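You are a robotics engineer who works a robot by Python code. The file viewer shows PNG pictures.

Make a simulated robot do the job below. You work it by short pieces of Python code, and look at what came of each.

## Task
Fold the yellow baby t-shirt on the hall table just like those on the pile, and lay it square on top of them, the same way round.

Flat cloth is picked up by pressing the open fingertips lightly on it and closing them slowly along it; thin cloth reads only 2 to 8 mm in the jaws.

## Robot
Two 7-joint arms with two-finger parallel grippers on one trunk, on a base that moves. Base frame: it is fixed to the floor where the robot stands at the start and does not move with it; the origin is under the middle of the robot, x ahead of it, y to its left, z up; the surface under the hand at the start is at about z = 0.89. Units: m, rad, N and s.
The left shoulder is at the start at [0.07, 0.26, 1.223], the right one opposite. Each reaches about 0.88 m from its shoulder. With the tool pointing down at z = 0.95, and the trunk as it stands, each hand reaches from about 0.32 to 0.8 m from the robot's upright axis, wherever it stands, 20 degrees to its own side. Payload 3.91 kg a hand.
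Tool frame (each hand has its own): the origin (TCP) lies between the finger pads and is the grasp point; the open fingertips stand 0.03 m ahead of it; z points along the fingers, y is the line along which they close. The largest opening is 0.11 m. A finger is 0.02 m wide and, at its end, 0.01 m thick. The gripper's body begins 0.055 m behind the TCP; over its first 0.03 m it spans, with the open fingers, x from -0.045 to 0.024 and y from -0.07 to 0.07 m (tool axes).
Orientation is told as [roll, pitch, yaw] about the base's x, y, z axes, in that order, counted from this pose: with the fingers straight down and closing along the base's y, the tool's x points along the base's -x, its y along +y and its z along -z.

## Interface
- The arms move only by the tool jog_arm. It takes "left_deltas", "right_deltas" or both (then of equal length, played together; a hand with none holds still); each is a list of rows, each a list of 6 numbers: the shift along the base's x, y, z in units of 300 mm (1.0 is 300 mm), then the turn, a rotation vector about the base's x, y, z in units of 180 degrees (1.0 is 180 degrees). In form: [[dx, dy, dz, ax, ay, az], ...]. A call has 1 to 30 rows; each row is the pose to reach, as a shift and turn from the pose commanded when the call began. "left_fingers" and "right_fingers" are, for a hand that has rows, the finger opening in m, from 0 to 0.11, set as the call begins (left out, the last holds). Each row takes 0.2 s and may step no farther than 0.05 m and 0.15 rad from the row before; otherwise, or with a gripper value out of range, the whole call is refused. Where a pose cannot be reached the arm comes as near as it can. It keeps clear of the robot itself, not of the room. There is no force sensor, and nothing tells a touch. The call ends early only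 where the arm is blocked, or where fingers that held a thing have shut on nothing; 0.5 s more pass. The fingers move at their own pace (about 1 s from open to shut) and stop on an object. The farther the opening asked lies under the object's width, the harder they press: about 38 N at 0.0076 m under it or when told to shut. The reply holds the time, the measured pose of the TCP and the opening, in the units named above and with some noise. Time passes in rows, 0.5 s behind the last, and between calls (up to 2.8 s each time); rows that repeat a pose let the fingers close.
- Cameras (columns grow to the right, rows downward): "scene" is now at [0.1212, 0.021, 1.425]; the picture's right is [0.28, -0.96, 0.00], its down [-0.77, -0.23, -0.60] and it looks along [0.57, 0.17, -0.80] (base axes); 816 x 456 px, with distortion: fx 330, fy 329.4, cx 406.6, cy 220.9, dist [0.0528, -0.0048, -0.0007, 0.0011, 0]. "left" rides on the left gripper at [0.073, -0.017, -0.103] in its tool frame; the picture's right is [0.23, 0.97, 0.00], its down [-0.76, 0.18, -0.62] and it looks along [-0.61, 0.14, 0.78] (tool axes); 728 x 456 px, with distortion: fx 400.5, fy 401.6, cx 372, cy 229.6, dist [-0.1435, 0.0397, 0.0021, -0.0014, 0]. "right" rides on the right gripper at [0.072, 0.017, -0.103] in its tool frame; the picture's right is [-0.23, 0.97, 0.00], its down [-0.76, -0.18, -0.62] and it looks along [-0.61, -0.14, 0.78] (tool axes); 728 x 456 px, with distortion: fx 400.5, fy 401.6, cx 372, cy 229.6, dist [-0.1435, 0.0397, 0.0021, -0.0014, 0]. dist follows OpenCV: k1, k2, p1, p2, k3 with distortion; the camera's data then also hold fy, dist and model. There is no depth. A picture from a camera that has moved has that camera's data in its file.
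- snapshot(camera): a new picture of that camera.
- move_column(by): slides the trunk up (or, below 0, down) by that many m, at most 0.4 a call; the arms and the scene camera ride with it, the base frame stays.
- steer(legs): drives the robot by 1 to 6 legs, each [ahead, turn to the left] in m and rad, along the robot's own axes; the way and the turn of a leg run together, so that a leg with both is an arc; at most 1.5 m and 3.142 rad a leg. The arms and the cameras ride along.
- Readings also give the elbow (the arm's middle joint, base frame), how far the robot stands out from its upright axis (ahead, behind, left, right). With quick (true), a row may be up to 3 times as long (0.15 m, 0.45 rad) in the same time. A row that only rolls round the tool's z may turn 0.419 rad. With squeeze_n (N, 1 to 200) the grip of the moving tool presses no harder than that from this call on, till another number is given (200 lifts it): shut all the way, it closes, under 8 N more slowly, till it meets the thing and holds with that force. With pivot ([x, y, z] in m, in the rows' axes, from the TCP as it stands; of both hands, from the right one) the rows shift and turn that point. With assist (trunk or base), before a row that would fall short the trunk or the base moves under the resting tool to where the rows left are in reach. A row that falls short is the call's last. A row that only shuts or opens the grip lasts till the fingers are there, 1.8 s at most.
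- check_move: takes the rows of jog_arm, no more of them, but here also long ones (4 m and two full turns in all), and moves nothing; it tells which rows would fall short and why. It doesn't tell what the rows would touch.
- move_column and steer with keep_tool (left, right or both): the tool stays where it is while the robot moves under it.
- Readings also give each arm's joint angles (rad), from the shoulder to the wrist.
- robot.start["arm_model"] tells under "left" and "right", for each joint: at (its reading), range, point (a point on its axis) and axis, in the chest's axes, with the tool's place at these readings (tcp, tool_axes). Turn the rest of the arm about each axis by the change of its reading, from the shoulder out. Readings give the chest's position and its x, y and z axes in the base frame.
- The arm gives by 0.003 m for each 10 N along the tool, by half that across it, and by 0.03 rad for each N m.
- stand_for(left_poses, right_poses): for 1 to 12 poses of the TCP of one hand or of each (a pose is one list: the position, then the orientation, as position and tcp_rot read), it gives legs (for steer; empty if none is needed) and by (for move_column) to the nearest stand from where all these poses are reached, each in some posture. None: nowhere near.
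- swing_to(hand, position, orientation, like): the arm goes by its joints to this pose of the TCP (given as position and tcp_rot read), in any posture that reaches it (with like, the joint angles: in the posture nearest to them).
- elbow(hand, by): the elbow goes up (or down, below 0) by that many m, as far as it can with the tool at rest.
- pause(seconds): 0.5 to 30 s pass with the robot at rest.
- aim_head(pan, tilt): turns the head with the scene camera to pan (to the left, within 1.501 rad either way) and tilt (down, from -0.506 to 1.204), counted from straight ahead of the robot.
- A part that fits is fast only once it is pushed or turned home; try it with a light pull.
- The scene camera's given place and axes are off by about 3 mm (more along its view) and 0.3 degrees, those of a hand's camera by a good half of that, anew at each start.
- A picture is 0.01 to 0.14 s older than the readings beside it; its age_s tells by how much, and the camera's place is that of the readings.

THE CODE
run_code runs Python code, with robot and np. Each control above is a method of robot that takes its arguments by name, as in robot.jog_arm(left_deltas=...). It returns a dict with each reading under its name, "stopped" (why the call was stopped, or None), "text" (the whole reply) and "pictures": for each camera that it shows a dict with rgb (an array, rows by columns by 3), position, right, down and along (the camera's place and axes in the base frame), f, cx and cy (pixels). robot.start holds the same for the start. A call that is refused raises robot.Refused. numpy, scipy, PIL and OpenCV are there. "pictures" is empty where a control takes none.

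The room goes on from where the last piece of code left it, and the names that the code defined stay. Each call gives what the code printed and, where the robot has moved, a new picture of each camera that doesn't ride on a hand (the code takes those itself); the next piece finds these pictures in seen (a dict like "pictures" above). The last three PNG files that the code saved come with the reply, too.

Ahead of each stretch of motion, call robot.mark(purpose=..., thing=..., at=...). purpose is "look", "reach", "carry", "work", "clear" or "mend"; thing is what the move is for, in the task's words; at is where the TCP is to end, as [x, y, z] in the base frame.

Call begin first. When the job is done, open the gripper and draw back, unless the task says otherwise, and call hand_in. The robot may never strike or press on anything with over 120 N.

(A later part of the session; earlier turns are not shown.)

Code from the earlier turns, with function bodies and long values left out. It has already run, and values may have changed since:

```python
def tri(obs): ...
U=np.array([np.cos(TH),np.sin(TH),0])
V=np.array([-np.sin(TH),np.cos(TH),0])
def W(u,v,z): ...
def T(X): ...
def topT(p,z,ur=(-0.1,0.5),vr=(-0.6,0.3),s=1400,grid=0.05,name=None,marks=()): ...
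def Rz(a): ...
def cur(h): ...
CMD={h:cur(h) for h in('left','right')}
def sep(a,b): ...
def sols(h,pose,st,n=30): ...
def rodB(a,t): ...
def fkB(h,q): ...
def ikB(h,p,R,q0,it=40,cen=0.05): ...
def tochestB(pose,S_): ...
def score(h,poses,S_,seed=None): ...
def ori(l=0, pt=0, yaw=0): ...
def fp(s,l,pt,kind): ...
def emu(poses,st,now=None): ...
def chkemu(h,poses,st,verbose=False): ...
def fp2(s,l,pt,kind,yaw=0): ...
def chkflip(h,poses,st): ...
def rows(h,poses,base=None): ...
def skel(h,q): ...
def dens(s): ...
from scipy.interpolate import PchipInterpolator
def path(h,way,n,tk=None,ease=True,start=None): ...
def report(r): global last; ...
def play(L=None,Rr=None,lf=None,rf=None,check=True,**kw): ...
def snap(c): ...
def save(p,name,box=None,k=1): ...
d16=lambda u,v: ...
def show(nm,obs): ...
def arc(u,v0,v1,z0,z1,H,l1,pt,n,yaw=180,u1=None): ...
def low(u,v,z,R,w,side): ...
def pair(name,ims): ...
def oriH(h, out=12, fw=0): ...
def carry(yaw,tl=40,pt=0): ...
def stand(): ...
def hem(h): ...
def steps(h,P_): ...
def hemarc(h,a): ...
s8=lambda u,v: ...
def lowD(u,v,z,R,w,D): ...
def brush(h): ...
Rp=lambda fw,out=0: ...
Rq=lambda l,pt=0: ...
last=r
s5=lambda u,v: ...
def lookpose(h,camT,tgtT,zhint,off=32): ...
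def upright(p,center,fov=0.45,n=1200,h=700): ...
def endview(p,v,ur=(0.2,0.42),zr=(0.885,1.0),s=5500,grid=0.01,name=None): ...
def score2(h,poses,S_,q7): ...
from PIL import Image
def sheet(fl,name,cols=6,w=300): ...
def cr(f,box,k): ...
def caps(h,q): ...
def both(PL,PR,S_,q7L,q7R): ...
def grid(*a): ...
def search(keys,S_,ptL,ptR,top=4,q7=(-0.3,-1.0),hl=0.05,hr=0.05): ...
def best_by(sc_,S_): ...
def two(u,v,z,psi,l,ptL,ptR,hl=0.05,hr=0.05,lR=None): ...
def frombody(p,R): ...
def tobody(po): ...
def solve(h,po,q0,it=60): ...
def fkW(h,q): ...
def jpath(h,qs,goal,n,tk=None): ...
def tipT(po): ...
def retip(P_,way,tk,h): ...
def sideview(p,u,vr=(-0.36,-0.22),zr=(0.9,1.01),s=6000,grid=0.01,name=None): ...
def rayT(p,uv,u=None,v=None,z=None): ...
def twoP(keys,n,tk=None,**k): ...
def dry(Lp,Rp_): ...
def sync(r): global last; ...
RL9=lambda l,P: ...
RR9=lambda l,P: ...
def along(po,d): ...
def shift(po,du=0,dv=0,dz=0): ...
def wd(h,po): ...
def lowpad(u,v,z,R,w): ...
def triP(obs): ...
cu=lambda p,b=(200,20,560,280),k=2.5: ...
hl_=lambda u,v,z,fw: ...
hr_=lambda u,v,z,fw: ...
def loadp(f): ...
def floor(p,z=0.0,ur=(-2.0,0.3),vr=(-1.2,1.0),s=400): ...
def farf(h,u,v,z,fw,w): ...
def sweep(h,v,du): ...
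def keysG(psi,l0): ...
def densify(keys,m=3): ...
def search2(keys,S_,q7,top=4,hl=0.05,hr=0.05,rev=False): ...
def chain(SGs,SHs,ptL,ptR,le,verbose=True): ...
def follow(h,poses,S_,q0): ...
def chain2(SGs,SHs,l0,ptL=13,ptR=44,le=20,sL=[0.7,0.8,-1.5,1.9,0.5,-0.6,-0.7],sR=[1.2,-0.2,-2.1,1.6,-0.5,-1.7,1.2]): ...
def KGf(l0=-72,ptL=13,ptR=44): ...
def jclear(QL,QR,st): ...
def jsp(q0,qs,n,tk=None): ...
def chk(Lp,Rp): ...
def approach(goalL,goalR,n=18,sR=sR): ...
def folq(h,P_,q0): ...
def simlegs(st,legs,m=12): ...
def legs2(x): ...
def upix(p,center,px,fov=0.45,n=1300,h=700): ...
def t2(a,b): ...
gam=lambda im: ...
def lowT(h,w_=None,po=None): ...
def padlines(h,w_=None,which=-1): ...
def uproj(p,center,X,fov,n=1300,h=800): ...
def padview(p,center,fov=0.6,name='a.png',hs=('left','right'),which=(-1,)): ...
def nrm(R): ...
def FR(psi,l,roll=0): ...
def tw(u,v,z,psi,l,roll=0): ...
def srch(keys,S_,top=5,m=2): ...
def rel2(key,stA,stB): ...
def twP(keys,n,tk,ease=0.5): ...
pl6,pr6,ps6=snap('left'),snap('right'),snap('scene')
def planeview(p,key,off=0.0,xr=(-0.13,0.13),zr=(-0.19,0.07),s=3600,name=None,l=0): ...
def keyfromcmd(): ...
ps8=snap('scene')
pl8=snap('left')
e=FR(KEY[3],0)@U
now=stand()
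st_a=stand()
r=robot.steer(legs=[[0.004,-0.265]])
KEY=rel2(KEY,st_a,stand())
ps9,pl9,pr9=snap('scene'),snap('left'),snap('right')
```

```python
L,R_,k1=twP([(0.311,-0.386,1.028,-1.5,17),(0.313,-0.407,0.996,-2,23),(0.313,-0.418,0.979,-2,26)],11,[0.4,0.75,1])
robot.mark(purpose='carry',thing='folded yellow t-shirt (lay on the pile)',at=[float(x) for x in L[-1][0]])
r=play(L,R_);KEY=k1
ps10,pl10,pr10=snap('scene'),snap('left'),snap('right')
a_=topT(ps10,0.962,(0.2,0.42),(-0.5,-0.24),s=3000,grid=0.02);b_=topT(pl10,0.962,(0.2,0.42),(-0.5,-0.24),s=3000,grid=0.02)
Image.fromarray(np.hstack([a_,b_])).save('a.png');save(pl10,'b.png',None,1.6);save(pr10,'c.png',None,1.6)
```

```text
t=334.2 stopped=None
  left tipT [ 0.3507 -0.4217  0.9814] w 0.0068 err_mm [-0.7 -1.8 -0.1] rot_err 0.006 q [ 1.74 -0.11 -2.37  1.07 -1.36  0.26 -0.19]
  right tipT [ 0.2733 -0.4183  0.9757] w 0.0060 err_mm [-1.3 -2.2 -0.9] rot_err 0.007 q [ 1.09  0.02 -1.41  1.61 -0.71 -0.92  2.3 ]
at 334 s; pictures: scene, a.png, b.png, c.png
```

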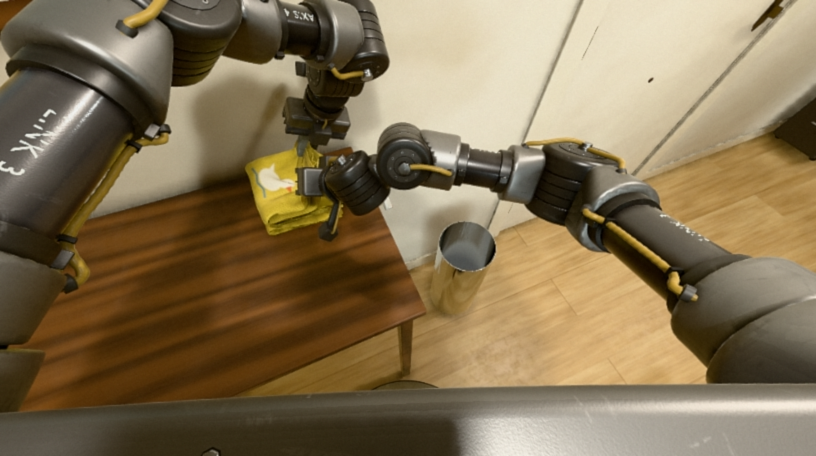

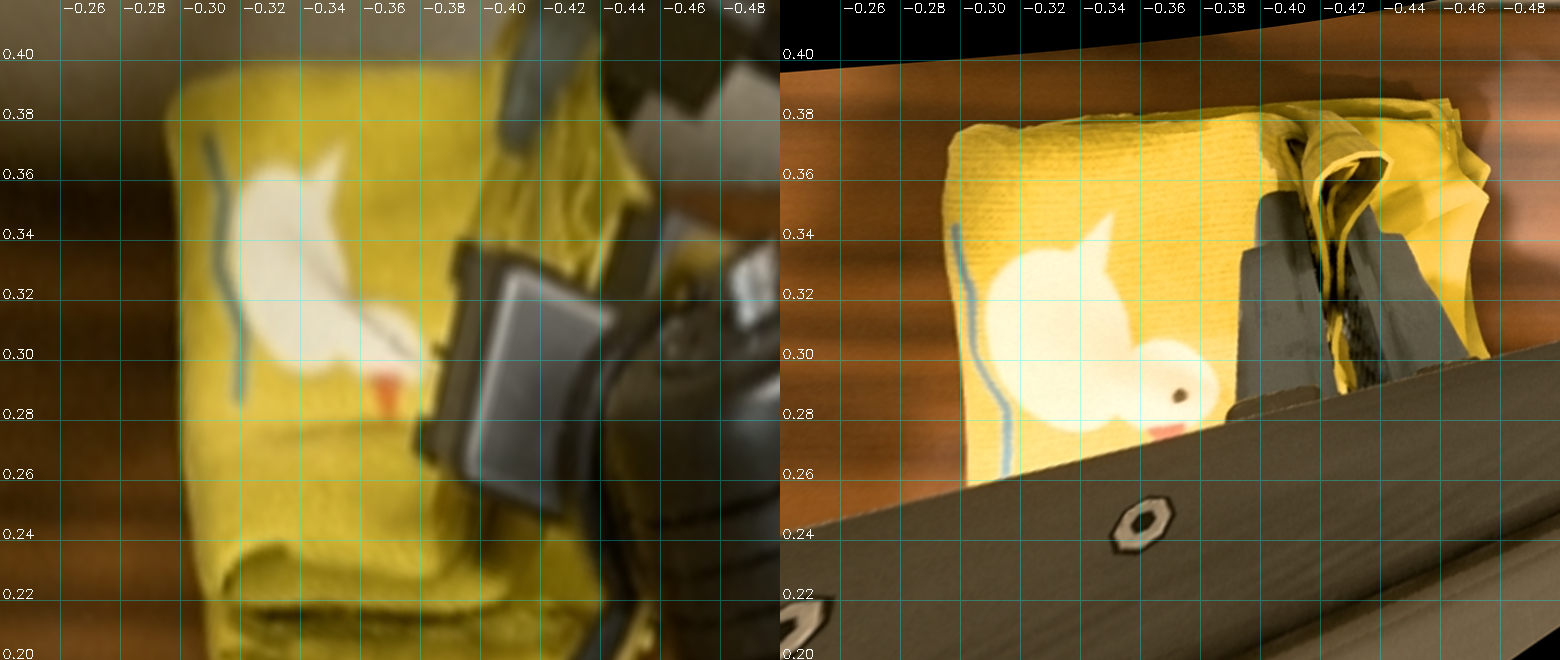

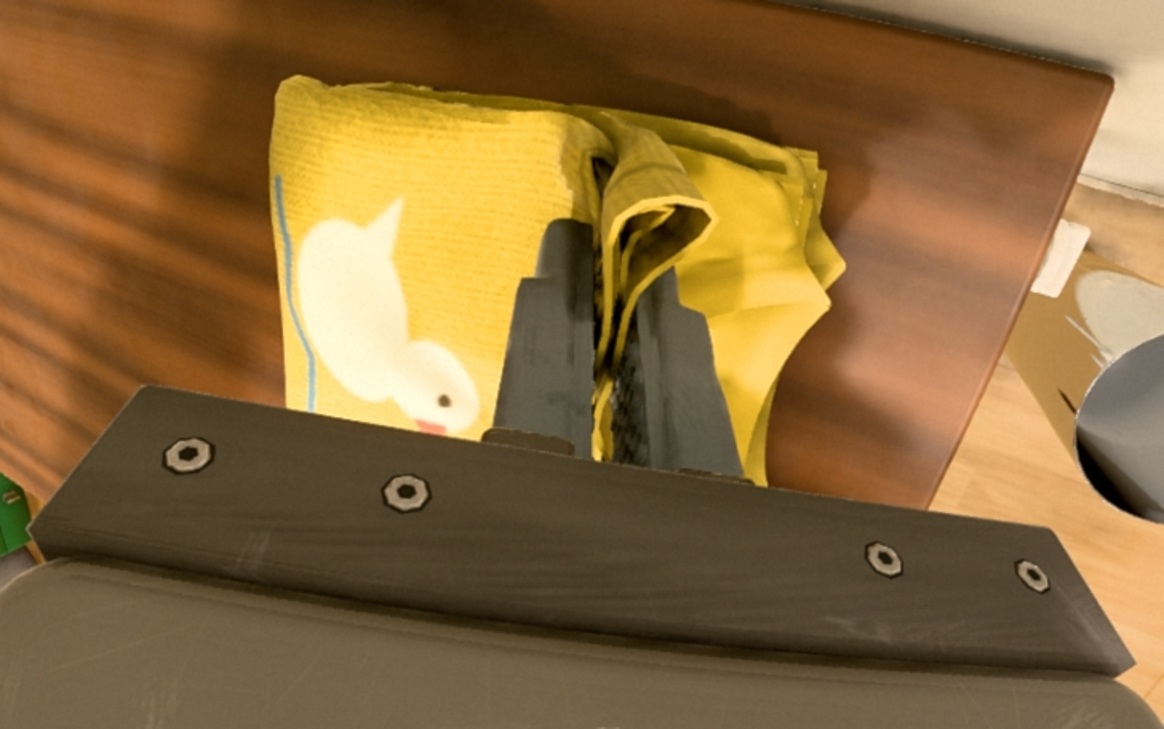

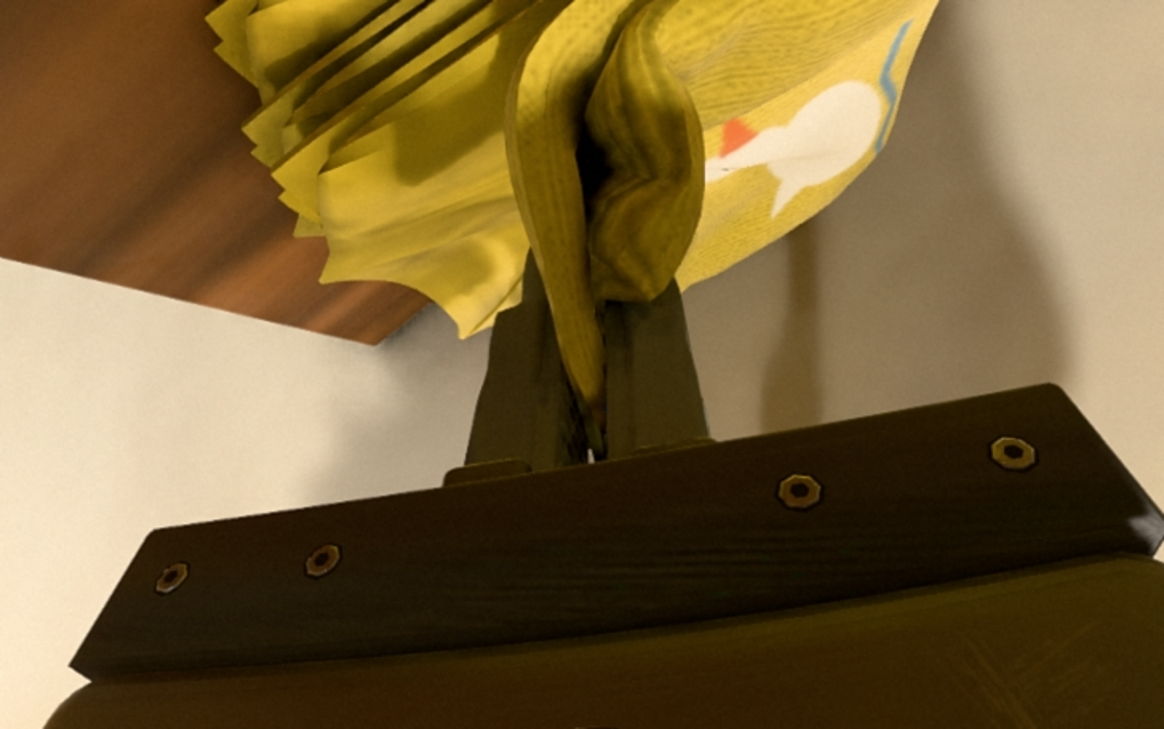

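```python
# feature heights before release
for nm,a,b in (('tail',(0.371,-0.3545),(0.349,-0.351)),('eye',(0.303,-0.374),(0.288,-0.373)),('water far',(0.375,-0.309),(0.345,-0.2985))):
    print(nm,triP([(ps10,a+(0.962,)),(pl10,b+(0.962,))]))
L,R_,k1=twP([(0.313,-0.460,0.985,-2,12)],6,[1],ease=0.3)
print(chk(L,R_))
robot.mark(purpose='clear',thing='folded yellow t-shirt (let its end fall flat)',at=[float(x) for x in L[-1][0]])
r=play([CMD['left']],[CMD['right']],lf=0.016,rf=0.016,squeeze_n=200,check=False)
r=play(L,R_,lf=0.105,rf=0.105,check=False);KEY=k1
ps11,pl11,pr11=snap('scene'),snap('left'),snap('right')
a_=topT(ps11,0.968,(0.2,0.42),(-0.52,-0.26),s=3000,grid=0.02);b_=topT(pl11,0.968,(0.2,0.42),(-0.52,-0.26),s=3000,grid=0.02)
Image.fromarray(np.hstack([a_,b_])).save('a.png');save(pl11,'b.png',None,1.8);save(pr11,'c.png',None,1.8)
```

```text
tail (array([ 0.3535, -0.3587,  0.9762]), [[1.4, 0.5], [-5.7, -3.1]])
eye (array([ 0.2938, -0.3764,  0.9707]), [[0.9, 0.2], [-3.3, -1.6]])
water far (array([ 0.3514, -0.3155,  0.9811]), [[1.5, 0.8], [-6.0, -3.3]])
every row is in reach
t=334.8 stopped=None
  left tipT [ 0.3511 -0.4218  0.9812] w 0.0158 err_mm [-0.3 -1.9 -0.3] rot_err 0.003 q [ 1.74 -0.11 -2.37  1.06 -1.36  0.26 -0.19]
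  right tipT [ 0.2734 -0.4188  0.9757] w 0.0160 err_mm [-1.2 -2.6 -1. ] rot_err 0.007 q [ 1.09  0.02 -1.41  1.61 -0.71 -0.92  2.3 ]
t=336.5 stopped=None
  left tipT [ 0.3512 -0.4628  0.9878] w 0.1046 err_mm [-0.3 -1.6  0.2] rot_err 0.002 q [ 1.78  0.   -2.22  1.18 -1.23  0.19 -0.1 ]
  right tipT [ 0.2731 -0.461   0.9824] w 0.1054 err_mm [-1.4 -2.2 -0. ] rot_err 0.005 q [ 1.15 -0.01 -1.36  1.59 -1.06 -1.02  2.41]
at 336 s; pictures: scene, a.png, b.png, c.png
```

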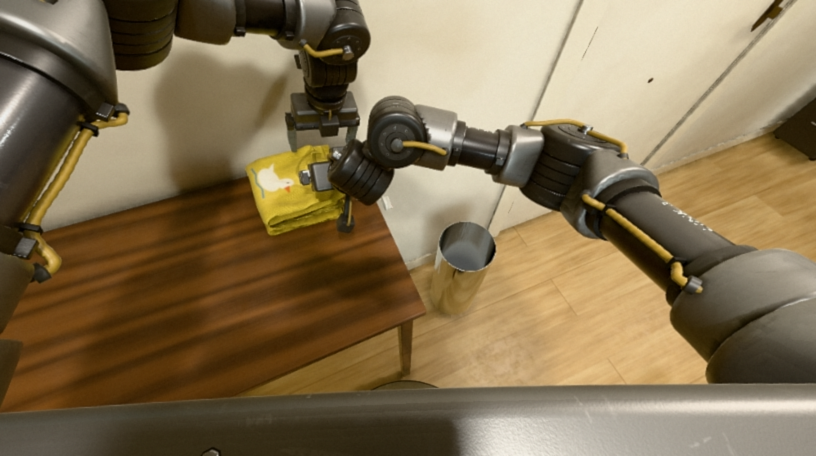

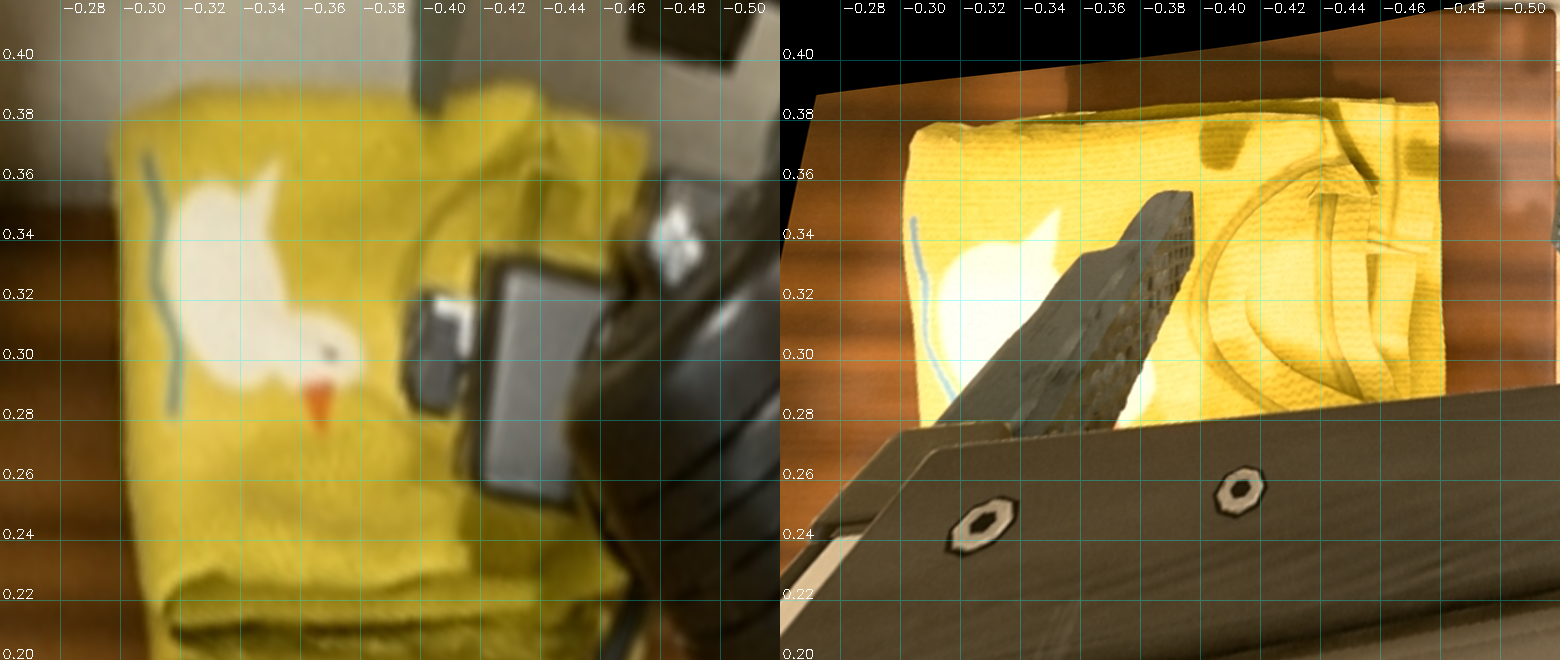

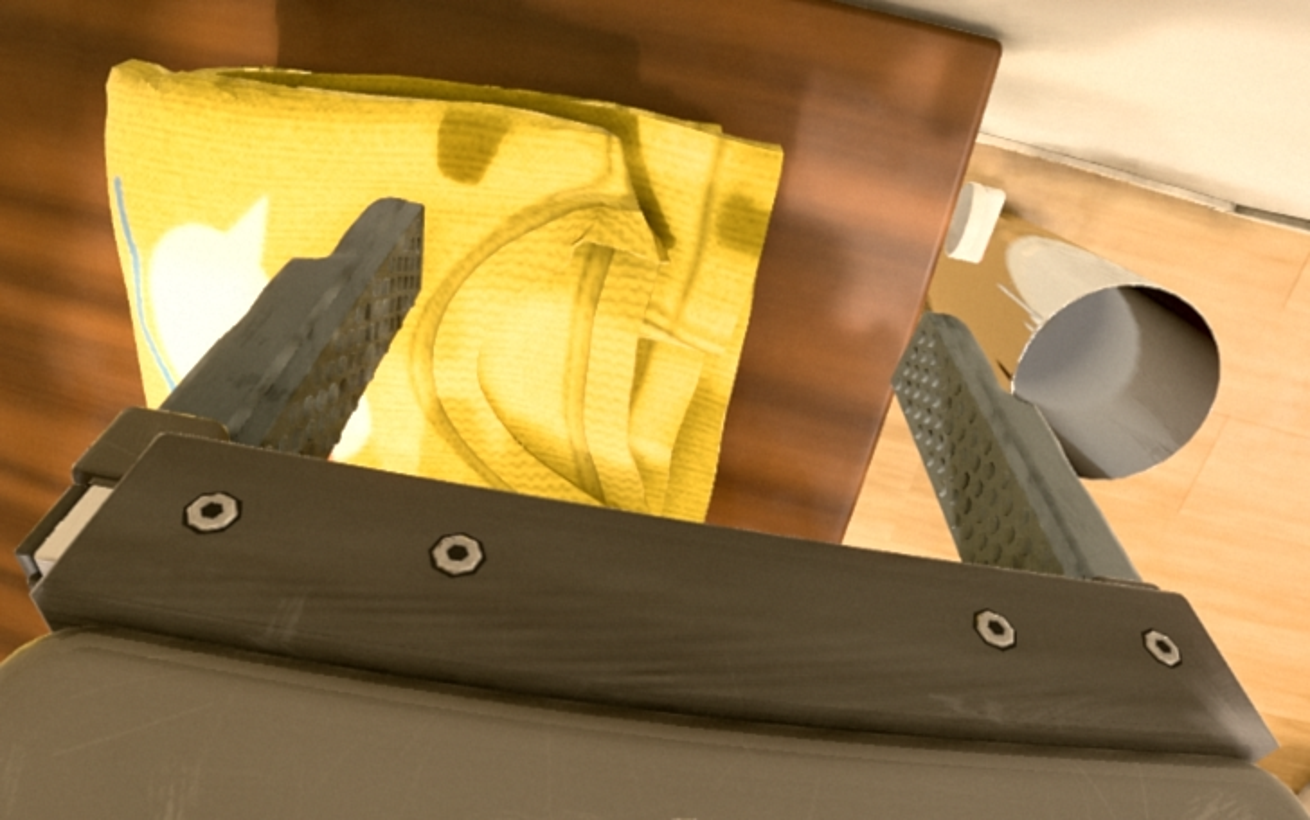

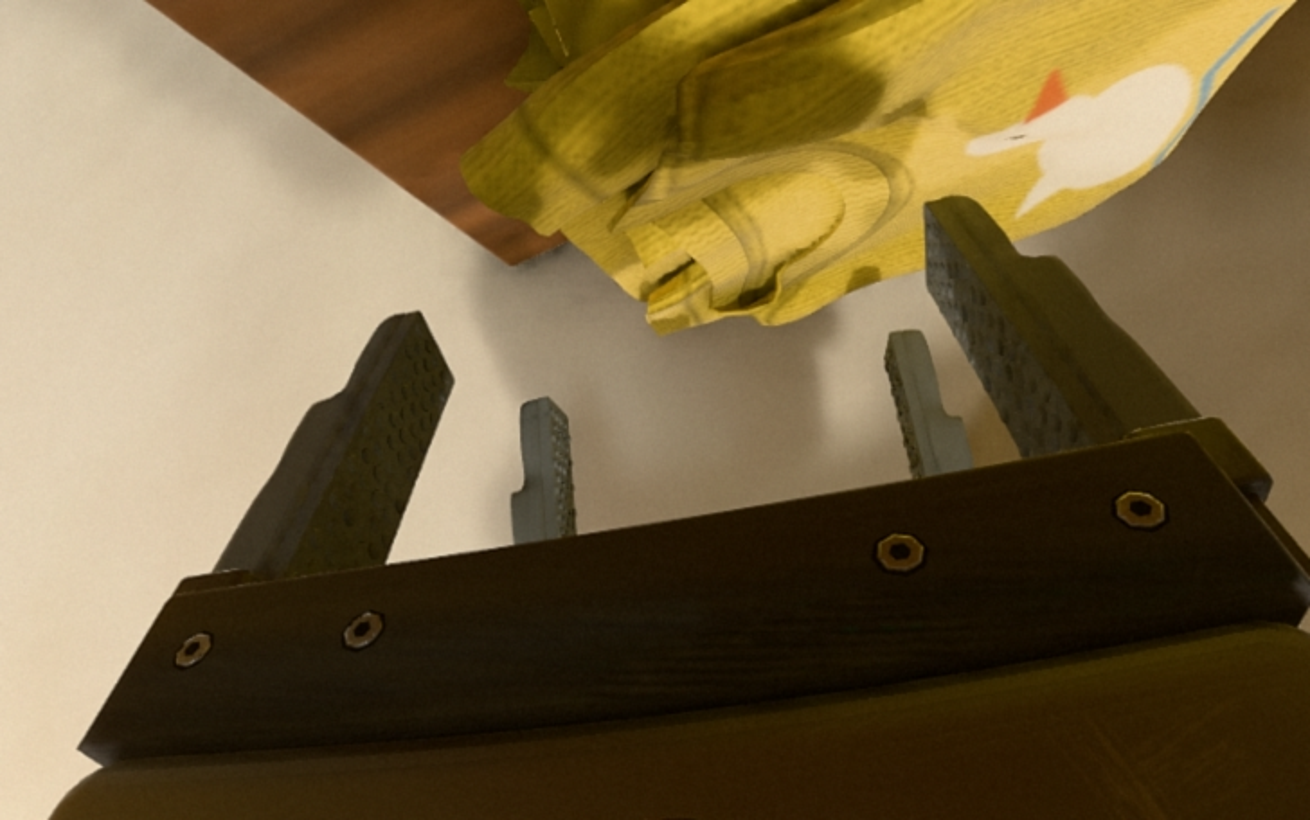

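```python
def tp(*obs):
    X,res=tri([(p,(x/k,y/k)) for p,(x,y),k in obs]);return T(X).round(4),[x.tolist() for x in res]
print('tail',tp((pl11,(267,197),1.8),(pr11,(1016,215),1.8)))
print('hem far corner',tp((pl11,(783,150),1.8),(pr11,(665,333),1.8)))
print('shoulder far',tp((pl11,(615,132),1.8),(pr11,(768,324),1.8)))
print('neck tip far',tp((pl11,(667,260),1.8),(pr11,(713,309),1.8)))
print('rib bottom',tp((pl11,(412,350),1.8),(pr11,(912,185),1.8)))
print('water far end',tp((pl11,(118,179),1.8),(pr11,(1156,165),1.8)))
for nm,px in(('hem near corner',(462,160)),('hem near corner b',(470,190)),('shoulder near top',(680,135)),('shoulder near low',(680,82)),('neck tip near',(620,222))):
    print(nm,[rayT(pr11,(px[0]/1.8,px[1]/1.8),u=u_) for u_ in(0.225,0.235,0.25,0.265)])
sideview(pr11,0.232,(-0.51,-0.33),(0.91,1.01),s=6000,name='a.png')
topT(pr11,0.965,(0.2,0.42),(-0.52,-0.26),s=4000,grid=0.02,name='b.png')
save(ps11,'c.png',(235,130,375,245),8)
```

```text
tail (array([ 0.3521, -0.3581,  0.9764]), [[-2.8, 0.3], [-2.2, -0.4]])
hem far corner (array([ 0.3849, -0.478 ,  0.9594]), [[-2.6, -0.9], [-1.6, 0.7]])
shoulder far (array([ 0.3817, -0.4417,  0.972 ]), [[-2.0, -0.4], [-1.3, 0.3]])
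neck tip far (array([ 0.3552, -0.4574,  0.9665]), [[-2.5, -0.7], [-1.9, 0.6]])
rib bottom (array([ 0.3167, -0.3944,  0.9665]), [[-2.9, 0.2], [-3.0, -0.1]])
water far end (array([ 0.3492, -0.3126,  0.9784]), [[-5.1, 1.0], [-4.0, -1.2]])
hem near corner [array([ 0.225 , -0.4795,  0.965 ]), array([ 0.235 , -0.4826,  0.9582]), array([ 0.25  , -0.4872,  0.948 ]), array([ 0.265 , -0.4918,  0.9378])]
hem near corner b [array([ 0.225 , -0.4798,  0.9704]), array([ 0.235 , -0.4829,  0.9642]), array([ 0.25  , -0.4876,  0.9549]), array([ 0.265 , -0.4923,  0.9455])]
shoulder near top [array([ 0.225 , -0.4472,  0.9771]), array([ 0.235 , -0.447 ,  0.9716]), array([ 0.25  , -0.4466,  0.9633]), array([ 0.265 , -0.4462,  0.955 ])]
shoulder near low [array([ 0.225 , -0.4441,  0.9691]), array([ 0.235 , -0.4435,  0.9627]), array([ 0.25  , -0.4426,  0.9532]), array([ 0.265 , -0.4417,  0.9436])]
neck tip near [array([ 0.225 , -0.4601,  0.9858]), array([ 0.235 , -0.4612,  0.9812]), array([ 0.25  , -0.4628,  0.9742]), array([ 0.265 , -0.4644,  0.9673])]
at 336 s; pictures: a.png, b.png, c.png
```

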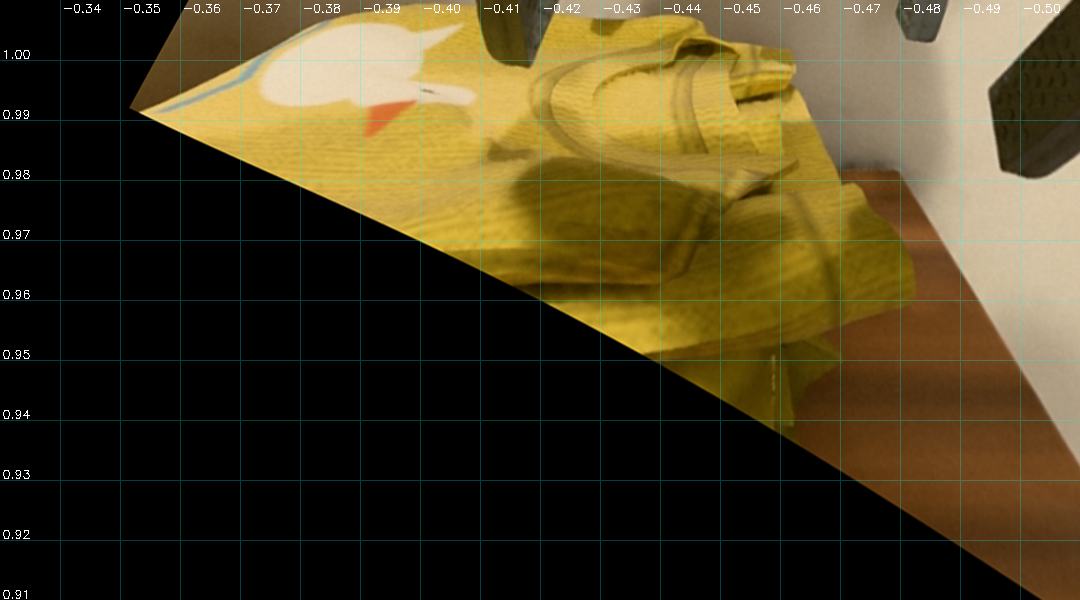

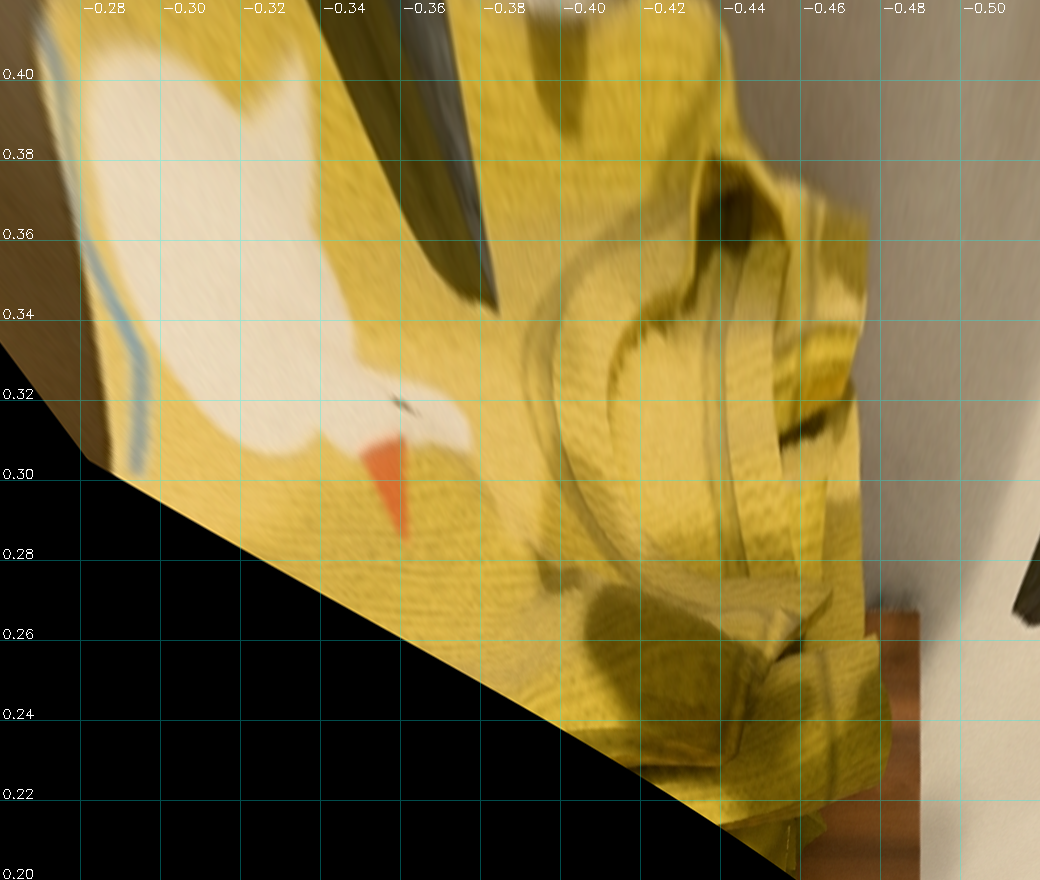

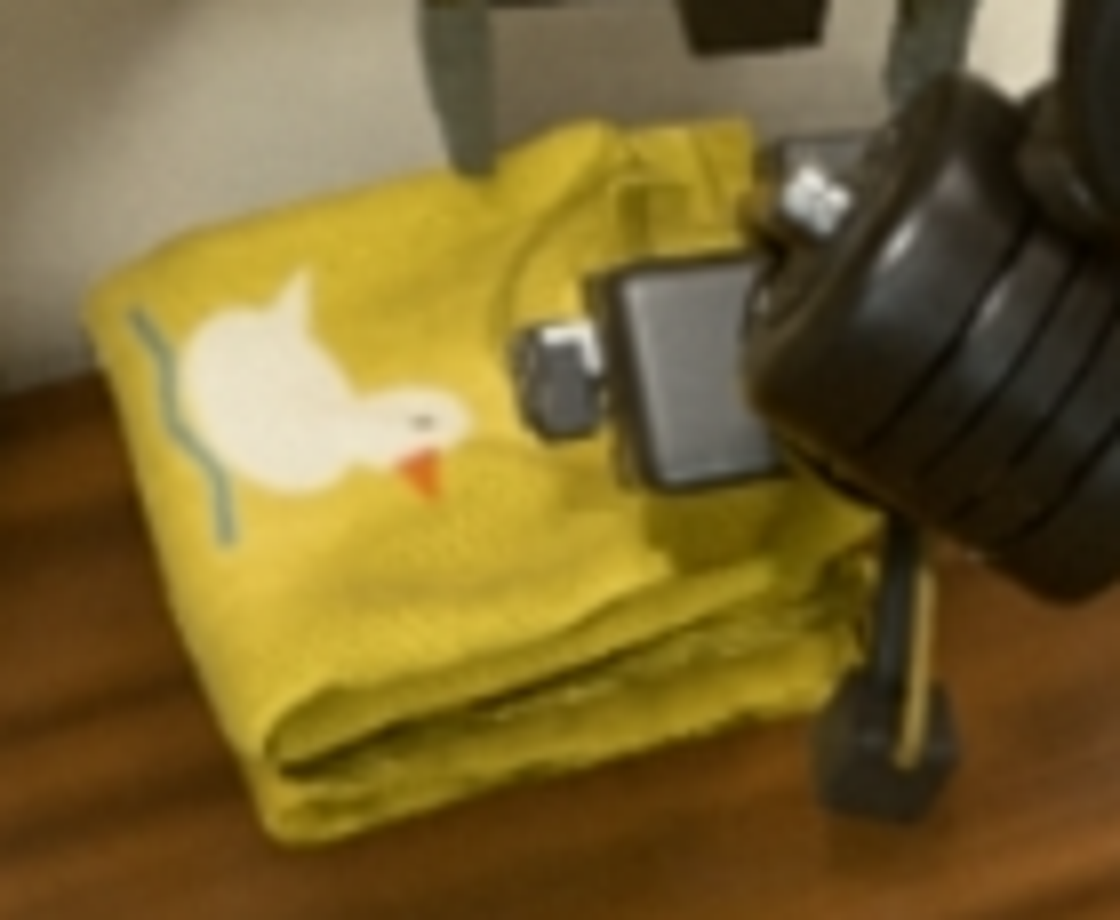

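```python
def wallpose(h,u,v,z,l,w_=0.11):
    R=Rz(np.radians(4 if h=='left' else -5))@(ori(l,23,180) if h=='left' else ori(l,32,0))
    n=R[:,1]*np.sign(R[:,1]@V);return (W(u,v,z)+n*w_/2-0.03*R[:,2],R)
def corners(po,w_):
    p,R=po;n=R[:,1]*np.sign(R[:,1]@V);c=p+0.03*R[:,2]
    f=lambda s:min((T(c+s*n*w_/2+k*0.01*R[:,0]) for k in(-1,1)),key=lambda x:x[2])
    return f(-1),f(1)
wL=[wallpose('left',*x) for x in[(0.368,-0.503,0.962,18),(0.373,-0.485,0.947,21),(0.373,-0.466,0.947,21),(0.373,-0.467,0.947,14)]]
wR=[wallpose('right',*x) for x in[(0.255,-0.505,0.962,18),(0.247,-0.490,0.950,19),(0.247,-0.468,0.950,19),(0.247,-0.470,0.949,11)]]
for a,b in zip(wL,wR): print(np.round(np.r_[corners(a,0.11)],4),np.round(np.r_[corners(b,0.11)],4))
tk=np.array([3.5,6,9.5,13])/13
EL=path('left',wL,13,tk,ease=0.3);ER=path('right',wR,13,tk,ease=0.3)
QL=folq('left',EL,last['left_joint angles']);QR=folq('right',ER,last['right_joint angles'])
d,dt,tl,tr=jclear(QL,QR,stand());print(d.round(3),dt.round(3))
a,ra=caps('left',QL);st=stand();print('wall',(0.445-((a@Rz(st[2]).T)[:,:,0]+st[0]+ra).max(1)).round(3))
print(steps('left',EL),steps('right',ER),chk(EL,ER))
print(np.round([np.r_[corners(p,0.11)] for p in EL],3));print(np.round([np.r_[corners(p,0.11)] for p in ER],3))
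```

```text
[ 0.3587 -0.5024  0.9583  0.3514 -0.3981  0.9923] [ 0.2467 -0.5026  0.957   0.2558 -0.3984  0.991 ]
[ 0.3637 -0.4842  0.9434  0.3566 -0.3818  0.9828] [ 0.2387 -0.4875  0.945   0.2478 -0.3839  0.9808]
[ 0.3637 -0.4652  0.9434  0.3566 -0.3628  0.9828] [ 0.2387 -0.4655  0.945   0.2478 -0.3619  0.9808]
[ 0.3638 -0.4667  0.9432  0.3563 -0.3602  0.9698] [ 0.2386 -0.4683  0.9438  0.2481 -0.3607  0.9648]
[0.032 0.027 0.025 0.026 0.031 0.036 0.038 0.039 0.039 0.039 0.039 0.039
 0.038] [0.085 0.084 0.083 0.083 0.076 0.071 0.071 0.071 0.071 0.071 0.069 0.067
 0.064]
wall [0.031 0.035 0.037 0.037 0.034 0.032 0.031 0.031 0.031 0.032 0.032 0.033
 0.033]
(np.float64(0.01), np.float64(0.069)) (np.float64(0.01), np.float64(0.08)) every row is in reach
[[ 0.346 -0.513  0.971  0.346 -0.406  0.997]
 [ 0.351 -0.51   0.967  0.348 -0.404  0.996]
 [ 0.356 -0.506  0.962  0.35  -0.401  0.994]
 [ 0.359 -0.502  0.957  0.352 -0.397  0.992]
 [ 0.361 -0.494  0.949  0.354 -0.391  0.987]
 [ 0.364 -0.485  0.943  0.356 -0.382  0.983]
 [ 0.364 -0.477  0.943  0.357 -0.375  0.983]
 [ 0.364 -0.47   0.943  0.357 -0.368  0.983]
 [ 0.364 -0.466  0.943  0.357 -0.363  0.983]
 [ 0.364 -0.464  0.943  0.356 -0.361  0.982]
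 [ 0.364 -0.464  0.943  0.356 -0.36   0.978]
 [ 0.364 -0.465  0.943  0.356 -0.36   0.974]
 [ 0.364 -0.467  0.943  0.356 -0.36   0.97 ]]
[[ 0.261 -0.509  0.962  0.266 -0.402  0.988]
 [ 0.255 -0.507  0.959  0.263 -0.401  0.989]
 [ 0.25  -0.504  0.958  0.259 -0.4    0.99 ]
 [ 0.246 -0.502  0.957  0.255 -0.398  0.991]
 [ 0.242 -0.496  0.951  0.251 -0.393  0.986]
 [ 0.239 -0.488  0.945  0.248 -0.384  0.981]
 [ 0.238 -0.48   0.945  0.247 -0.376  0.981]
 [ 0.238 -0.471  0.945  0.247 -0.368  0.981]
 [ 0.239 -0.466  0.945  0.248 -0.362  0.981]
 [ 0.239 -0.465  0.945  0.248 -0.361  0.979]
 [ 0.239 -0.465  0.945  0.248 -0.36   0.975]
 [ 0.239 -0.466  0.944  0.248 -0.36   0.97 ]
 [ 0.239 -0.468  0.944  0.248 -0.361  0.965]]
at 336 s; pictures: scene
```

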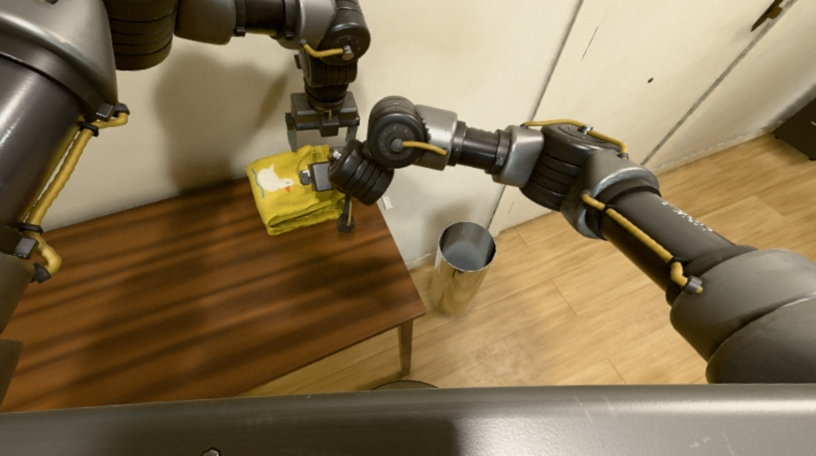

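```python
def keypath(h,keys,tk,n):
    t=np.linspace(0,1,n+1)[1:];X=PchipInterpolator(np.r_[0,tk],np.array(keys),axis=0)(t);return [wallpose(h,*x) for x in X]
kL=[(0.374,-0.485,0.947,21),(0.374,-0.467,0.947,21),(0.374,-0.468,0.947,14)]
kR=[(0.247,-0.490,0.950,19),(0.247,-0.469,0.950,19),(0.247,-0.470,0.949,11)]
EL=path('left',[wL[0],wallpose('left',*kL[0])],6,[0.58,1],ease=0)+keypath('left',kL,[0.55,1],7)
ER=path('right',[wR[0],wallpose('right',*kR[0])],6,[0.58,1],ease=0)+keypath('right',kR,[0.55,1],7)
print(steps('left',EL),steps('right',ER))
robot.mark(purpose='work',thing='yellow t-shirt (even the hem with the collar)',at=[float(x) for x in EL[-1][0]])
r=play(EL,ER,lf=0.11,rf=0.11)
print(np.round(np.r_[corners(cur('left'),0.11)],4),np.round(np.r_[corners(cur('right'),0.11)],4))
ps12,pl12,pr12=snap('scene'),snap('left'),snap('right')
a_=topT(ps12,0.968,(0.2,0.42),(-0.52,-0.26),s=3000,grid=0.02);b_=topT(pl12,0.968,(0.2,0.42),(-0.52,-0.26),s=3000,grid=0.02)
Image.fromarray(np.hstack([a_,b_])).save('a.png');save(pl12,'b.png',None,1.8);save(pr12,'c.png',None,1.8)
```

```text
(np.float64(0.01), np.float64(0.083)) (np.float64(0.01), np.float64(0.096))
t=339.5 stopped=None
  left tipT [ 0.3702 -0.4167  0.9602] w 0.1095 err_mm [ 0.  -1.9 -0. ] rot_err 0.005 q [ 1.76  0.06 -2.3   1.32 -1.2  -0.02  0.09]
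  right tipT [ 0.251  -0.4178  0.9588] w 0.1100 err_mm [-0.9 -1.6 -0.8] rot_err 0.006 q [ 1.14 -0.18 -1.29  1.4  -1.34 -0.92  2.58]
[ 0.3645 -0.4696  0.9432  0.3573 -0.3631  0.9698] [ 0.2381 -0.4698  0.9429  0.2472 -0.3623  0.9642]
at 340 s; pictures: scene, a.png, b.png, c.png
```

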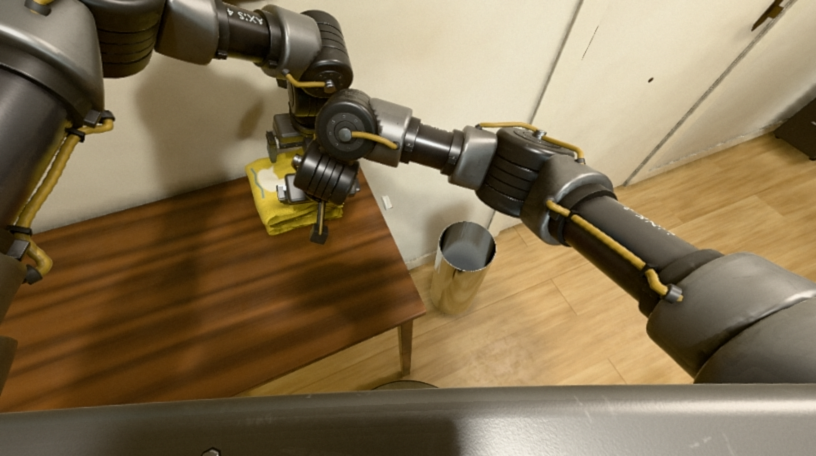

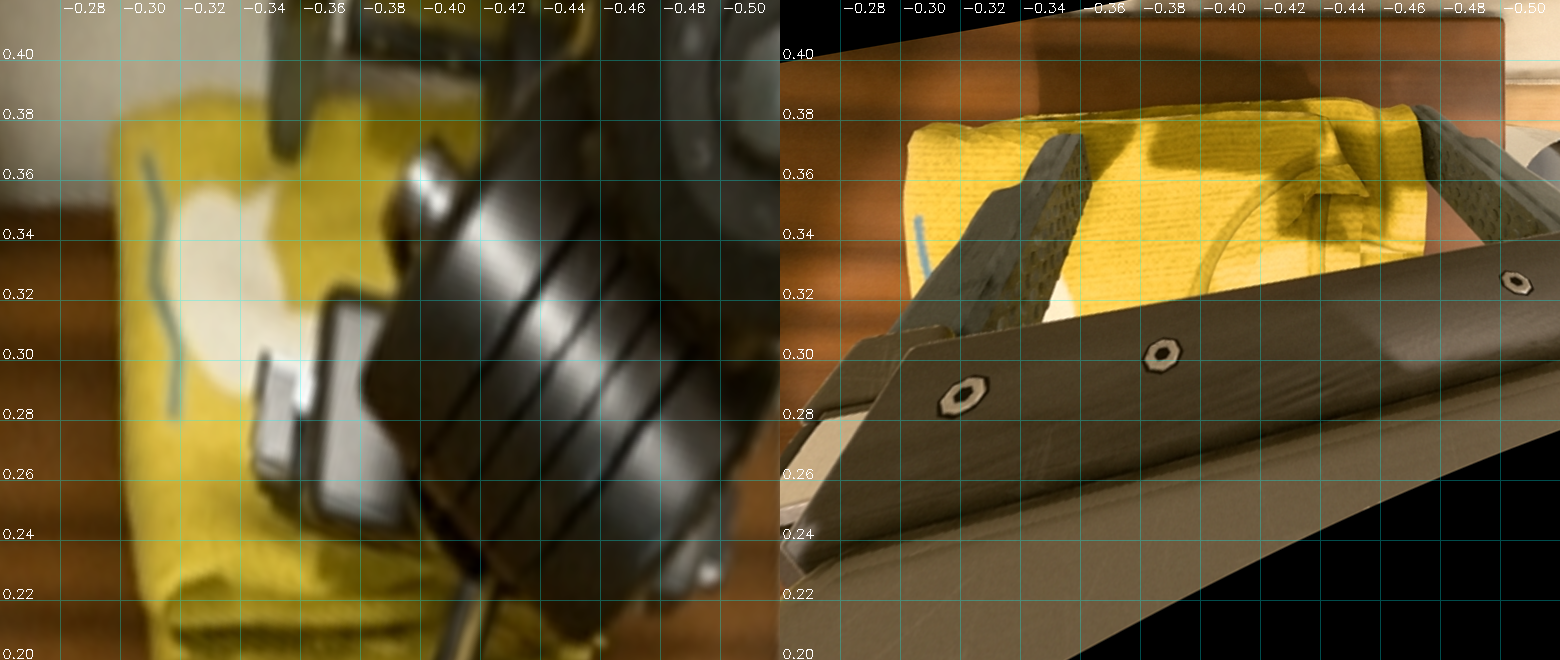

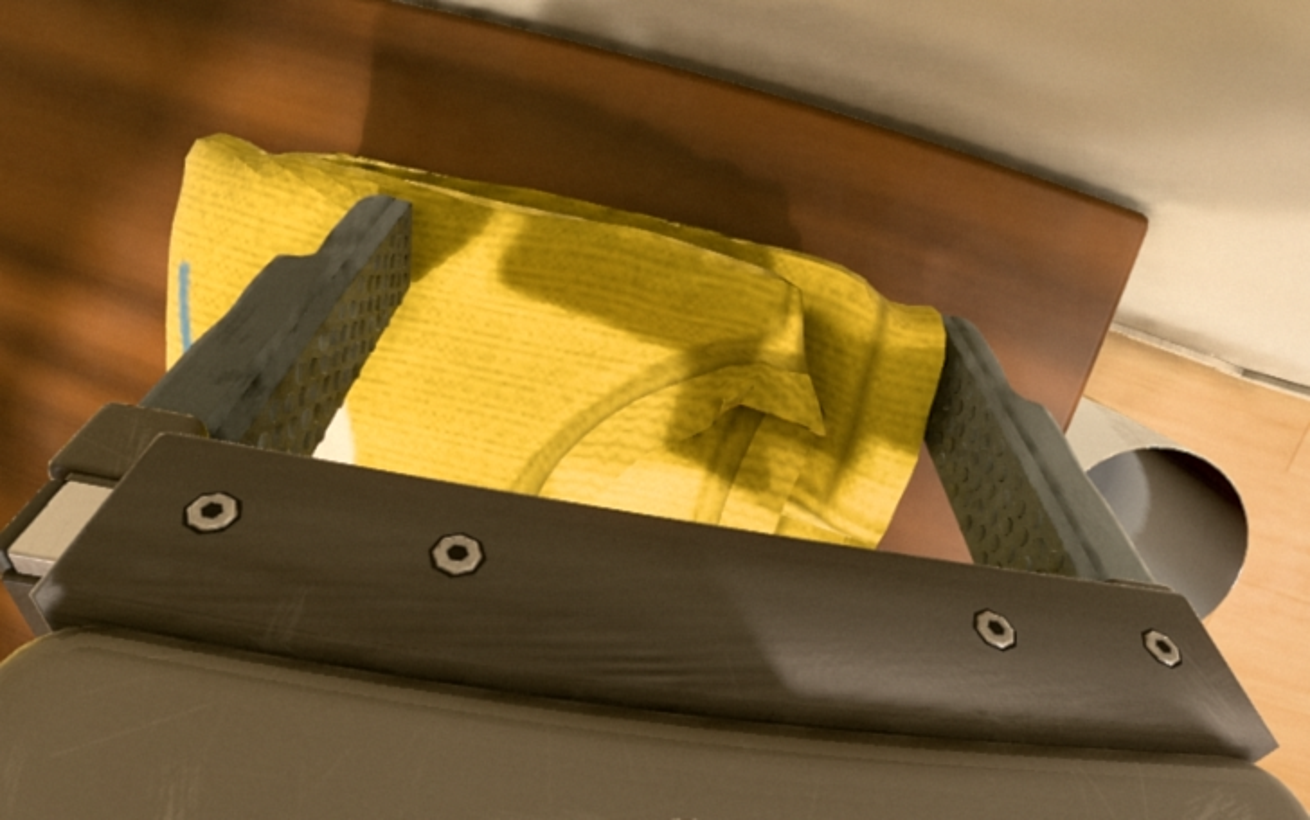

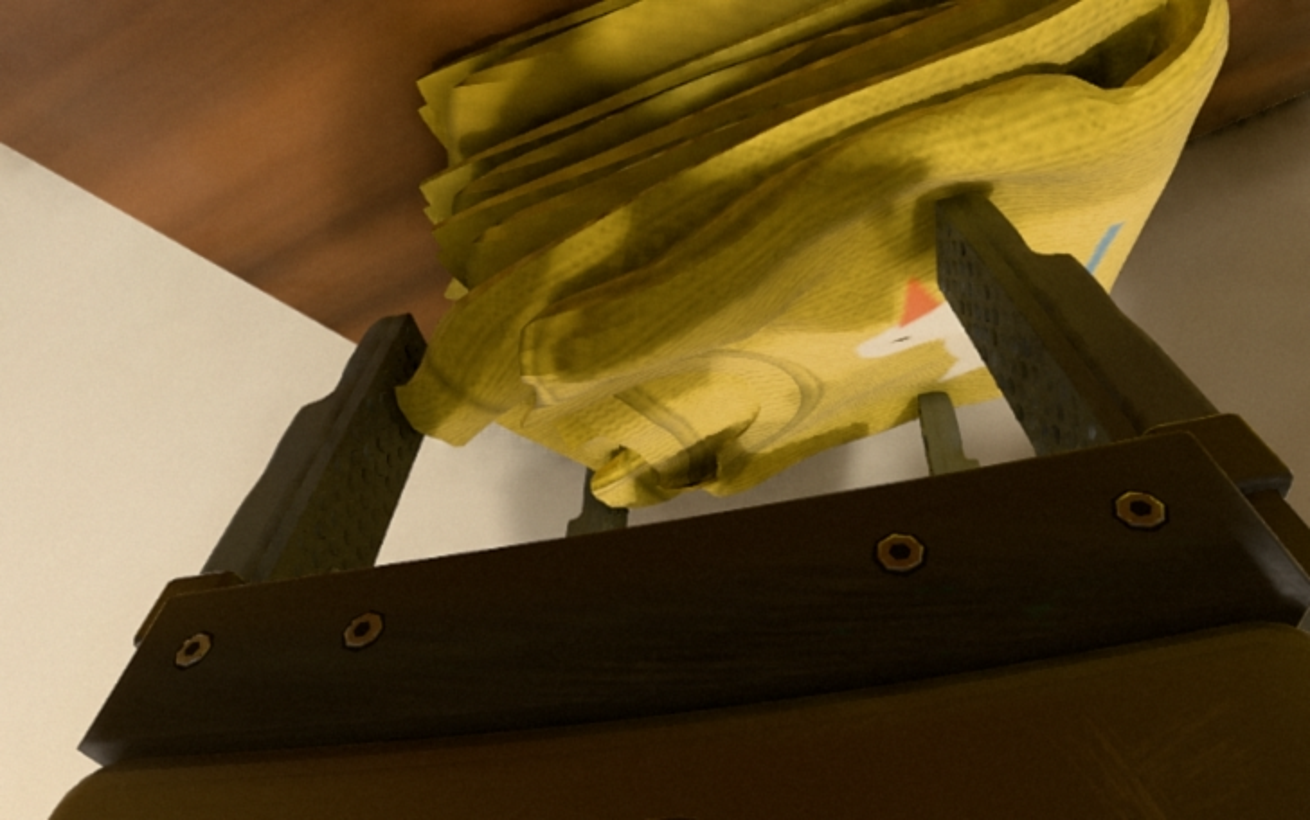

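```python
kLc,kRc=kL[-1],kR[-1]
def closeby(w0,w1,n,dzL=0,dzR=0):
    global kLc,kRc
    ws=np.linspace(w0,w1,n+1)[1:];f=np.linspace(0,1,n+1)[1:]
    L=[wallpose('left',kLc[0],kLc[1],kLc[2]+dzL*x,kLc[3],w_) for w_,x in zip(ws,f)];R_=[wallpose('right',kRc[0],kRc[1],kRc[2]+dzR*x,kRc[3],w_) for w_,x in zip(ws,f)]
    kLc=(kLc[0],kLc[1],kLc[2]+dzL,kLc[3]);kRc=(kRc[0],kRc[1],kRc[2]+dzR,kRc[3])
    return play(L,R_,lf=w1,rf=w1,squeeze_n=12)
r=closeby(0.11,0.100,3,0,0.001)
print(np.round(np.r_[corners(cur('left'),r['left_width'])],4),np.round(np.r_[corners(cur('right'),r['right_width'])],4))
ps13,pl13,pr13=snap('scene'),snap('left'),snap('right')
def cmpv(pa,pb,name,z=0.968):
    Image.fromarray(np.vstack([topT(p,z,(0.3,0.4),(-0.5,-0.28),s=5500,grid=0.01) for p in(pa,pb)])).save(name)
cmpv(pl12,pl13,'a.png')
Image.fromarray(np.vstack([gam(sideview(p,0.232,(-0.5,-0.28),(0.925,1.005),s=5500)) for p in(pr12,pr13)])).save('b.png')
```

```text
t=340.7 stopped=None
  left tipT [ 0.3706 -0.4218  0.9586] w 0.0976 err_mm [ 0.1 -2.2 -0.5] rot_err 0.005 q [ 1.75  0.04 -2.3   1.3  -1.2  -0.01  0.08]
  right tipT [ 0.2507 -0.4238  0.959 ] w 0.0983 err_mm [-0.6 -2.8 -0.6] rot_err 0.005 q [ 1.15 -0.16 -1.31  1.42 -1.33 -0.91  2.59]
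[ 0.3646 -0.4687  0.943   0.3581 -0.3742  0.9667] [ 0.2383 -0.4701  0.9443  0.2464 -0.374   0.9633]
at 341 s; pictures: scene, a.png, b.png
```

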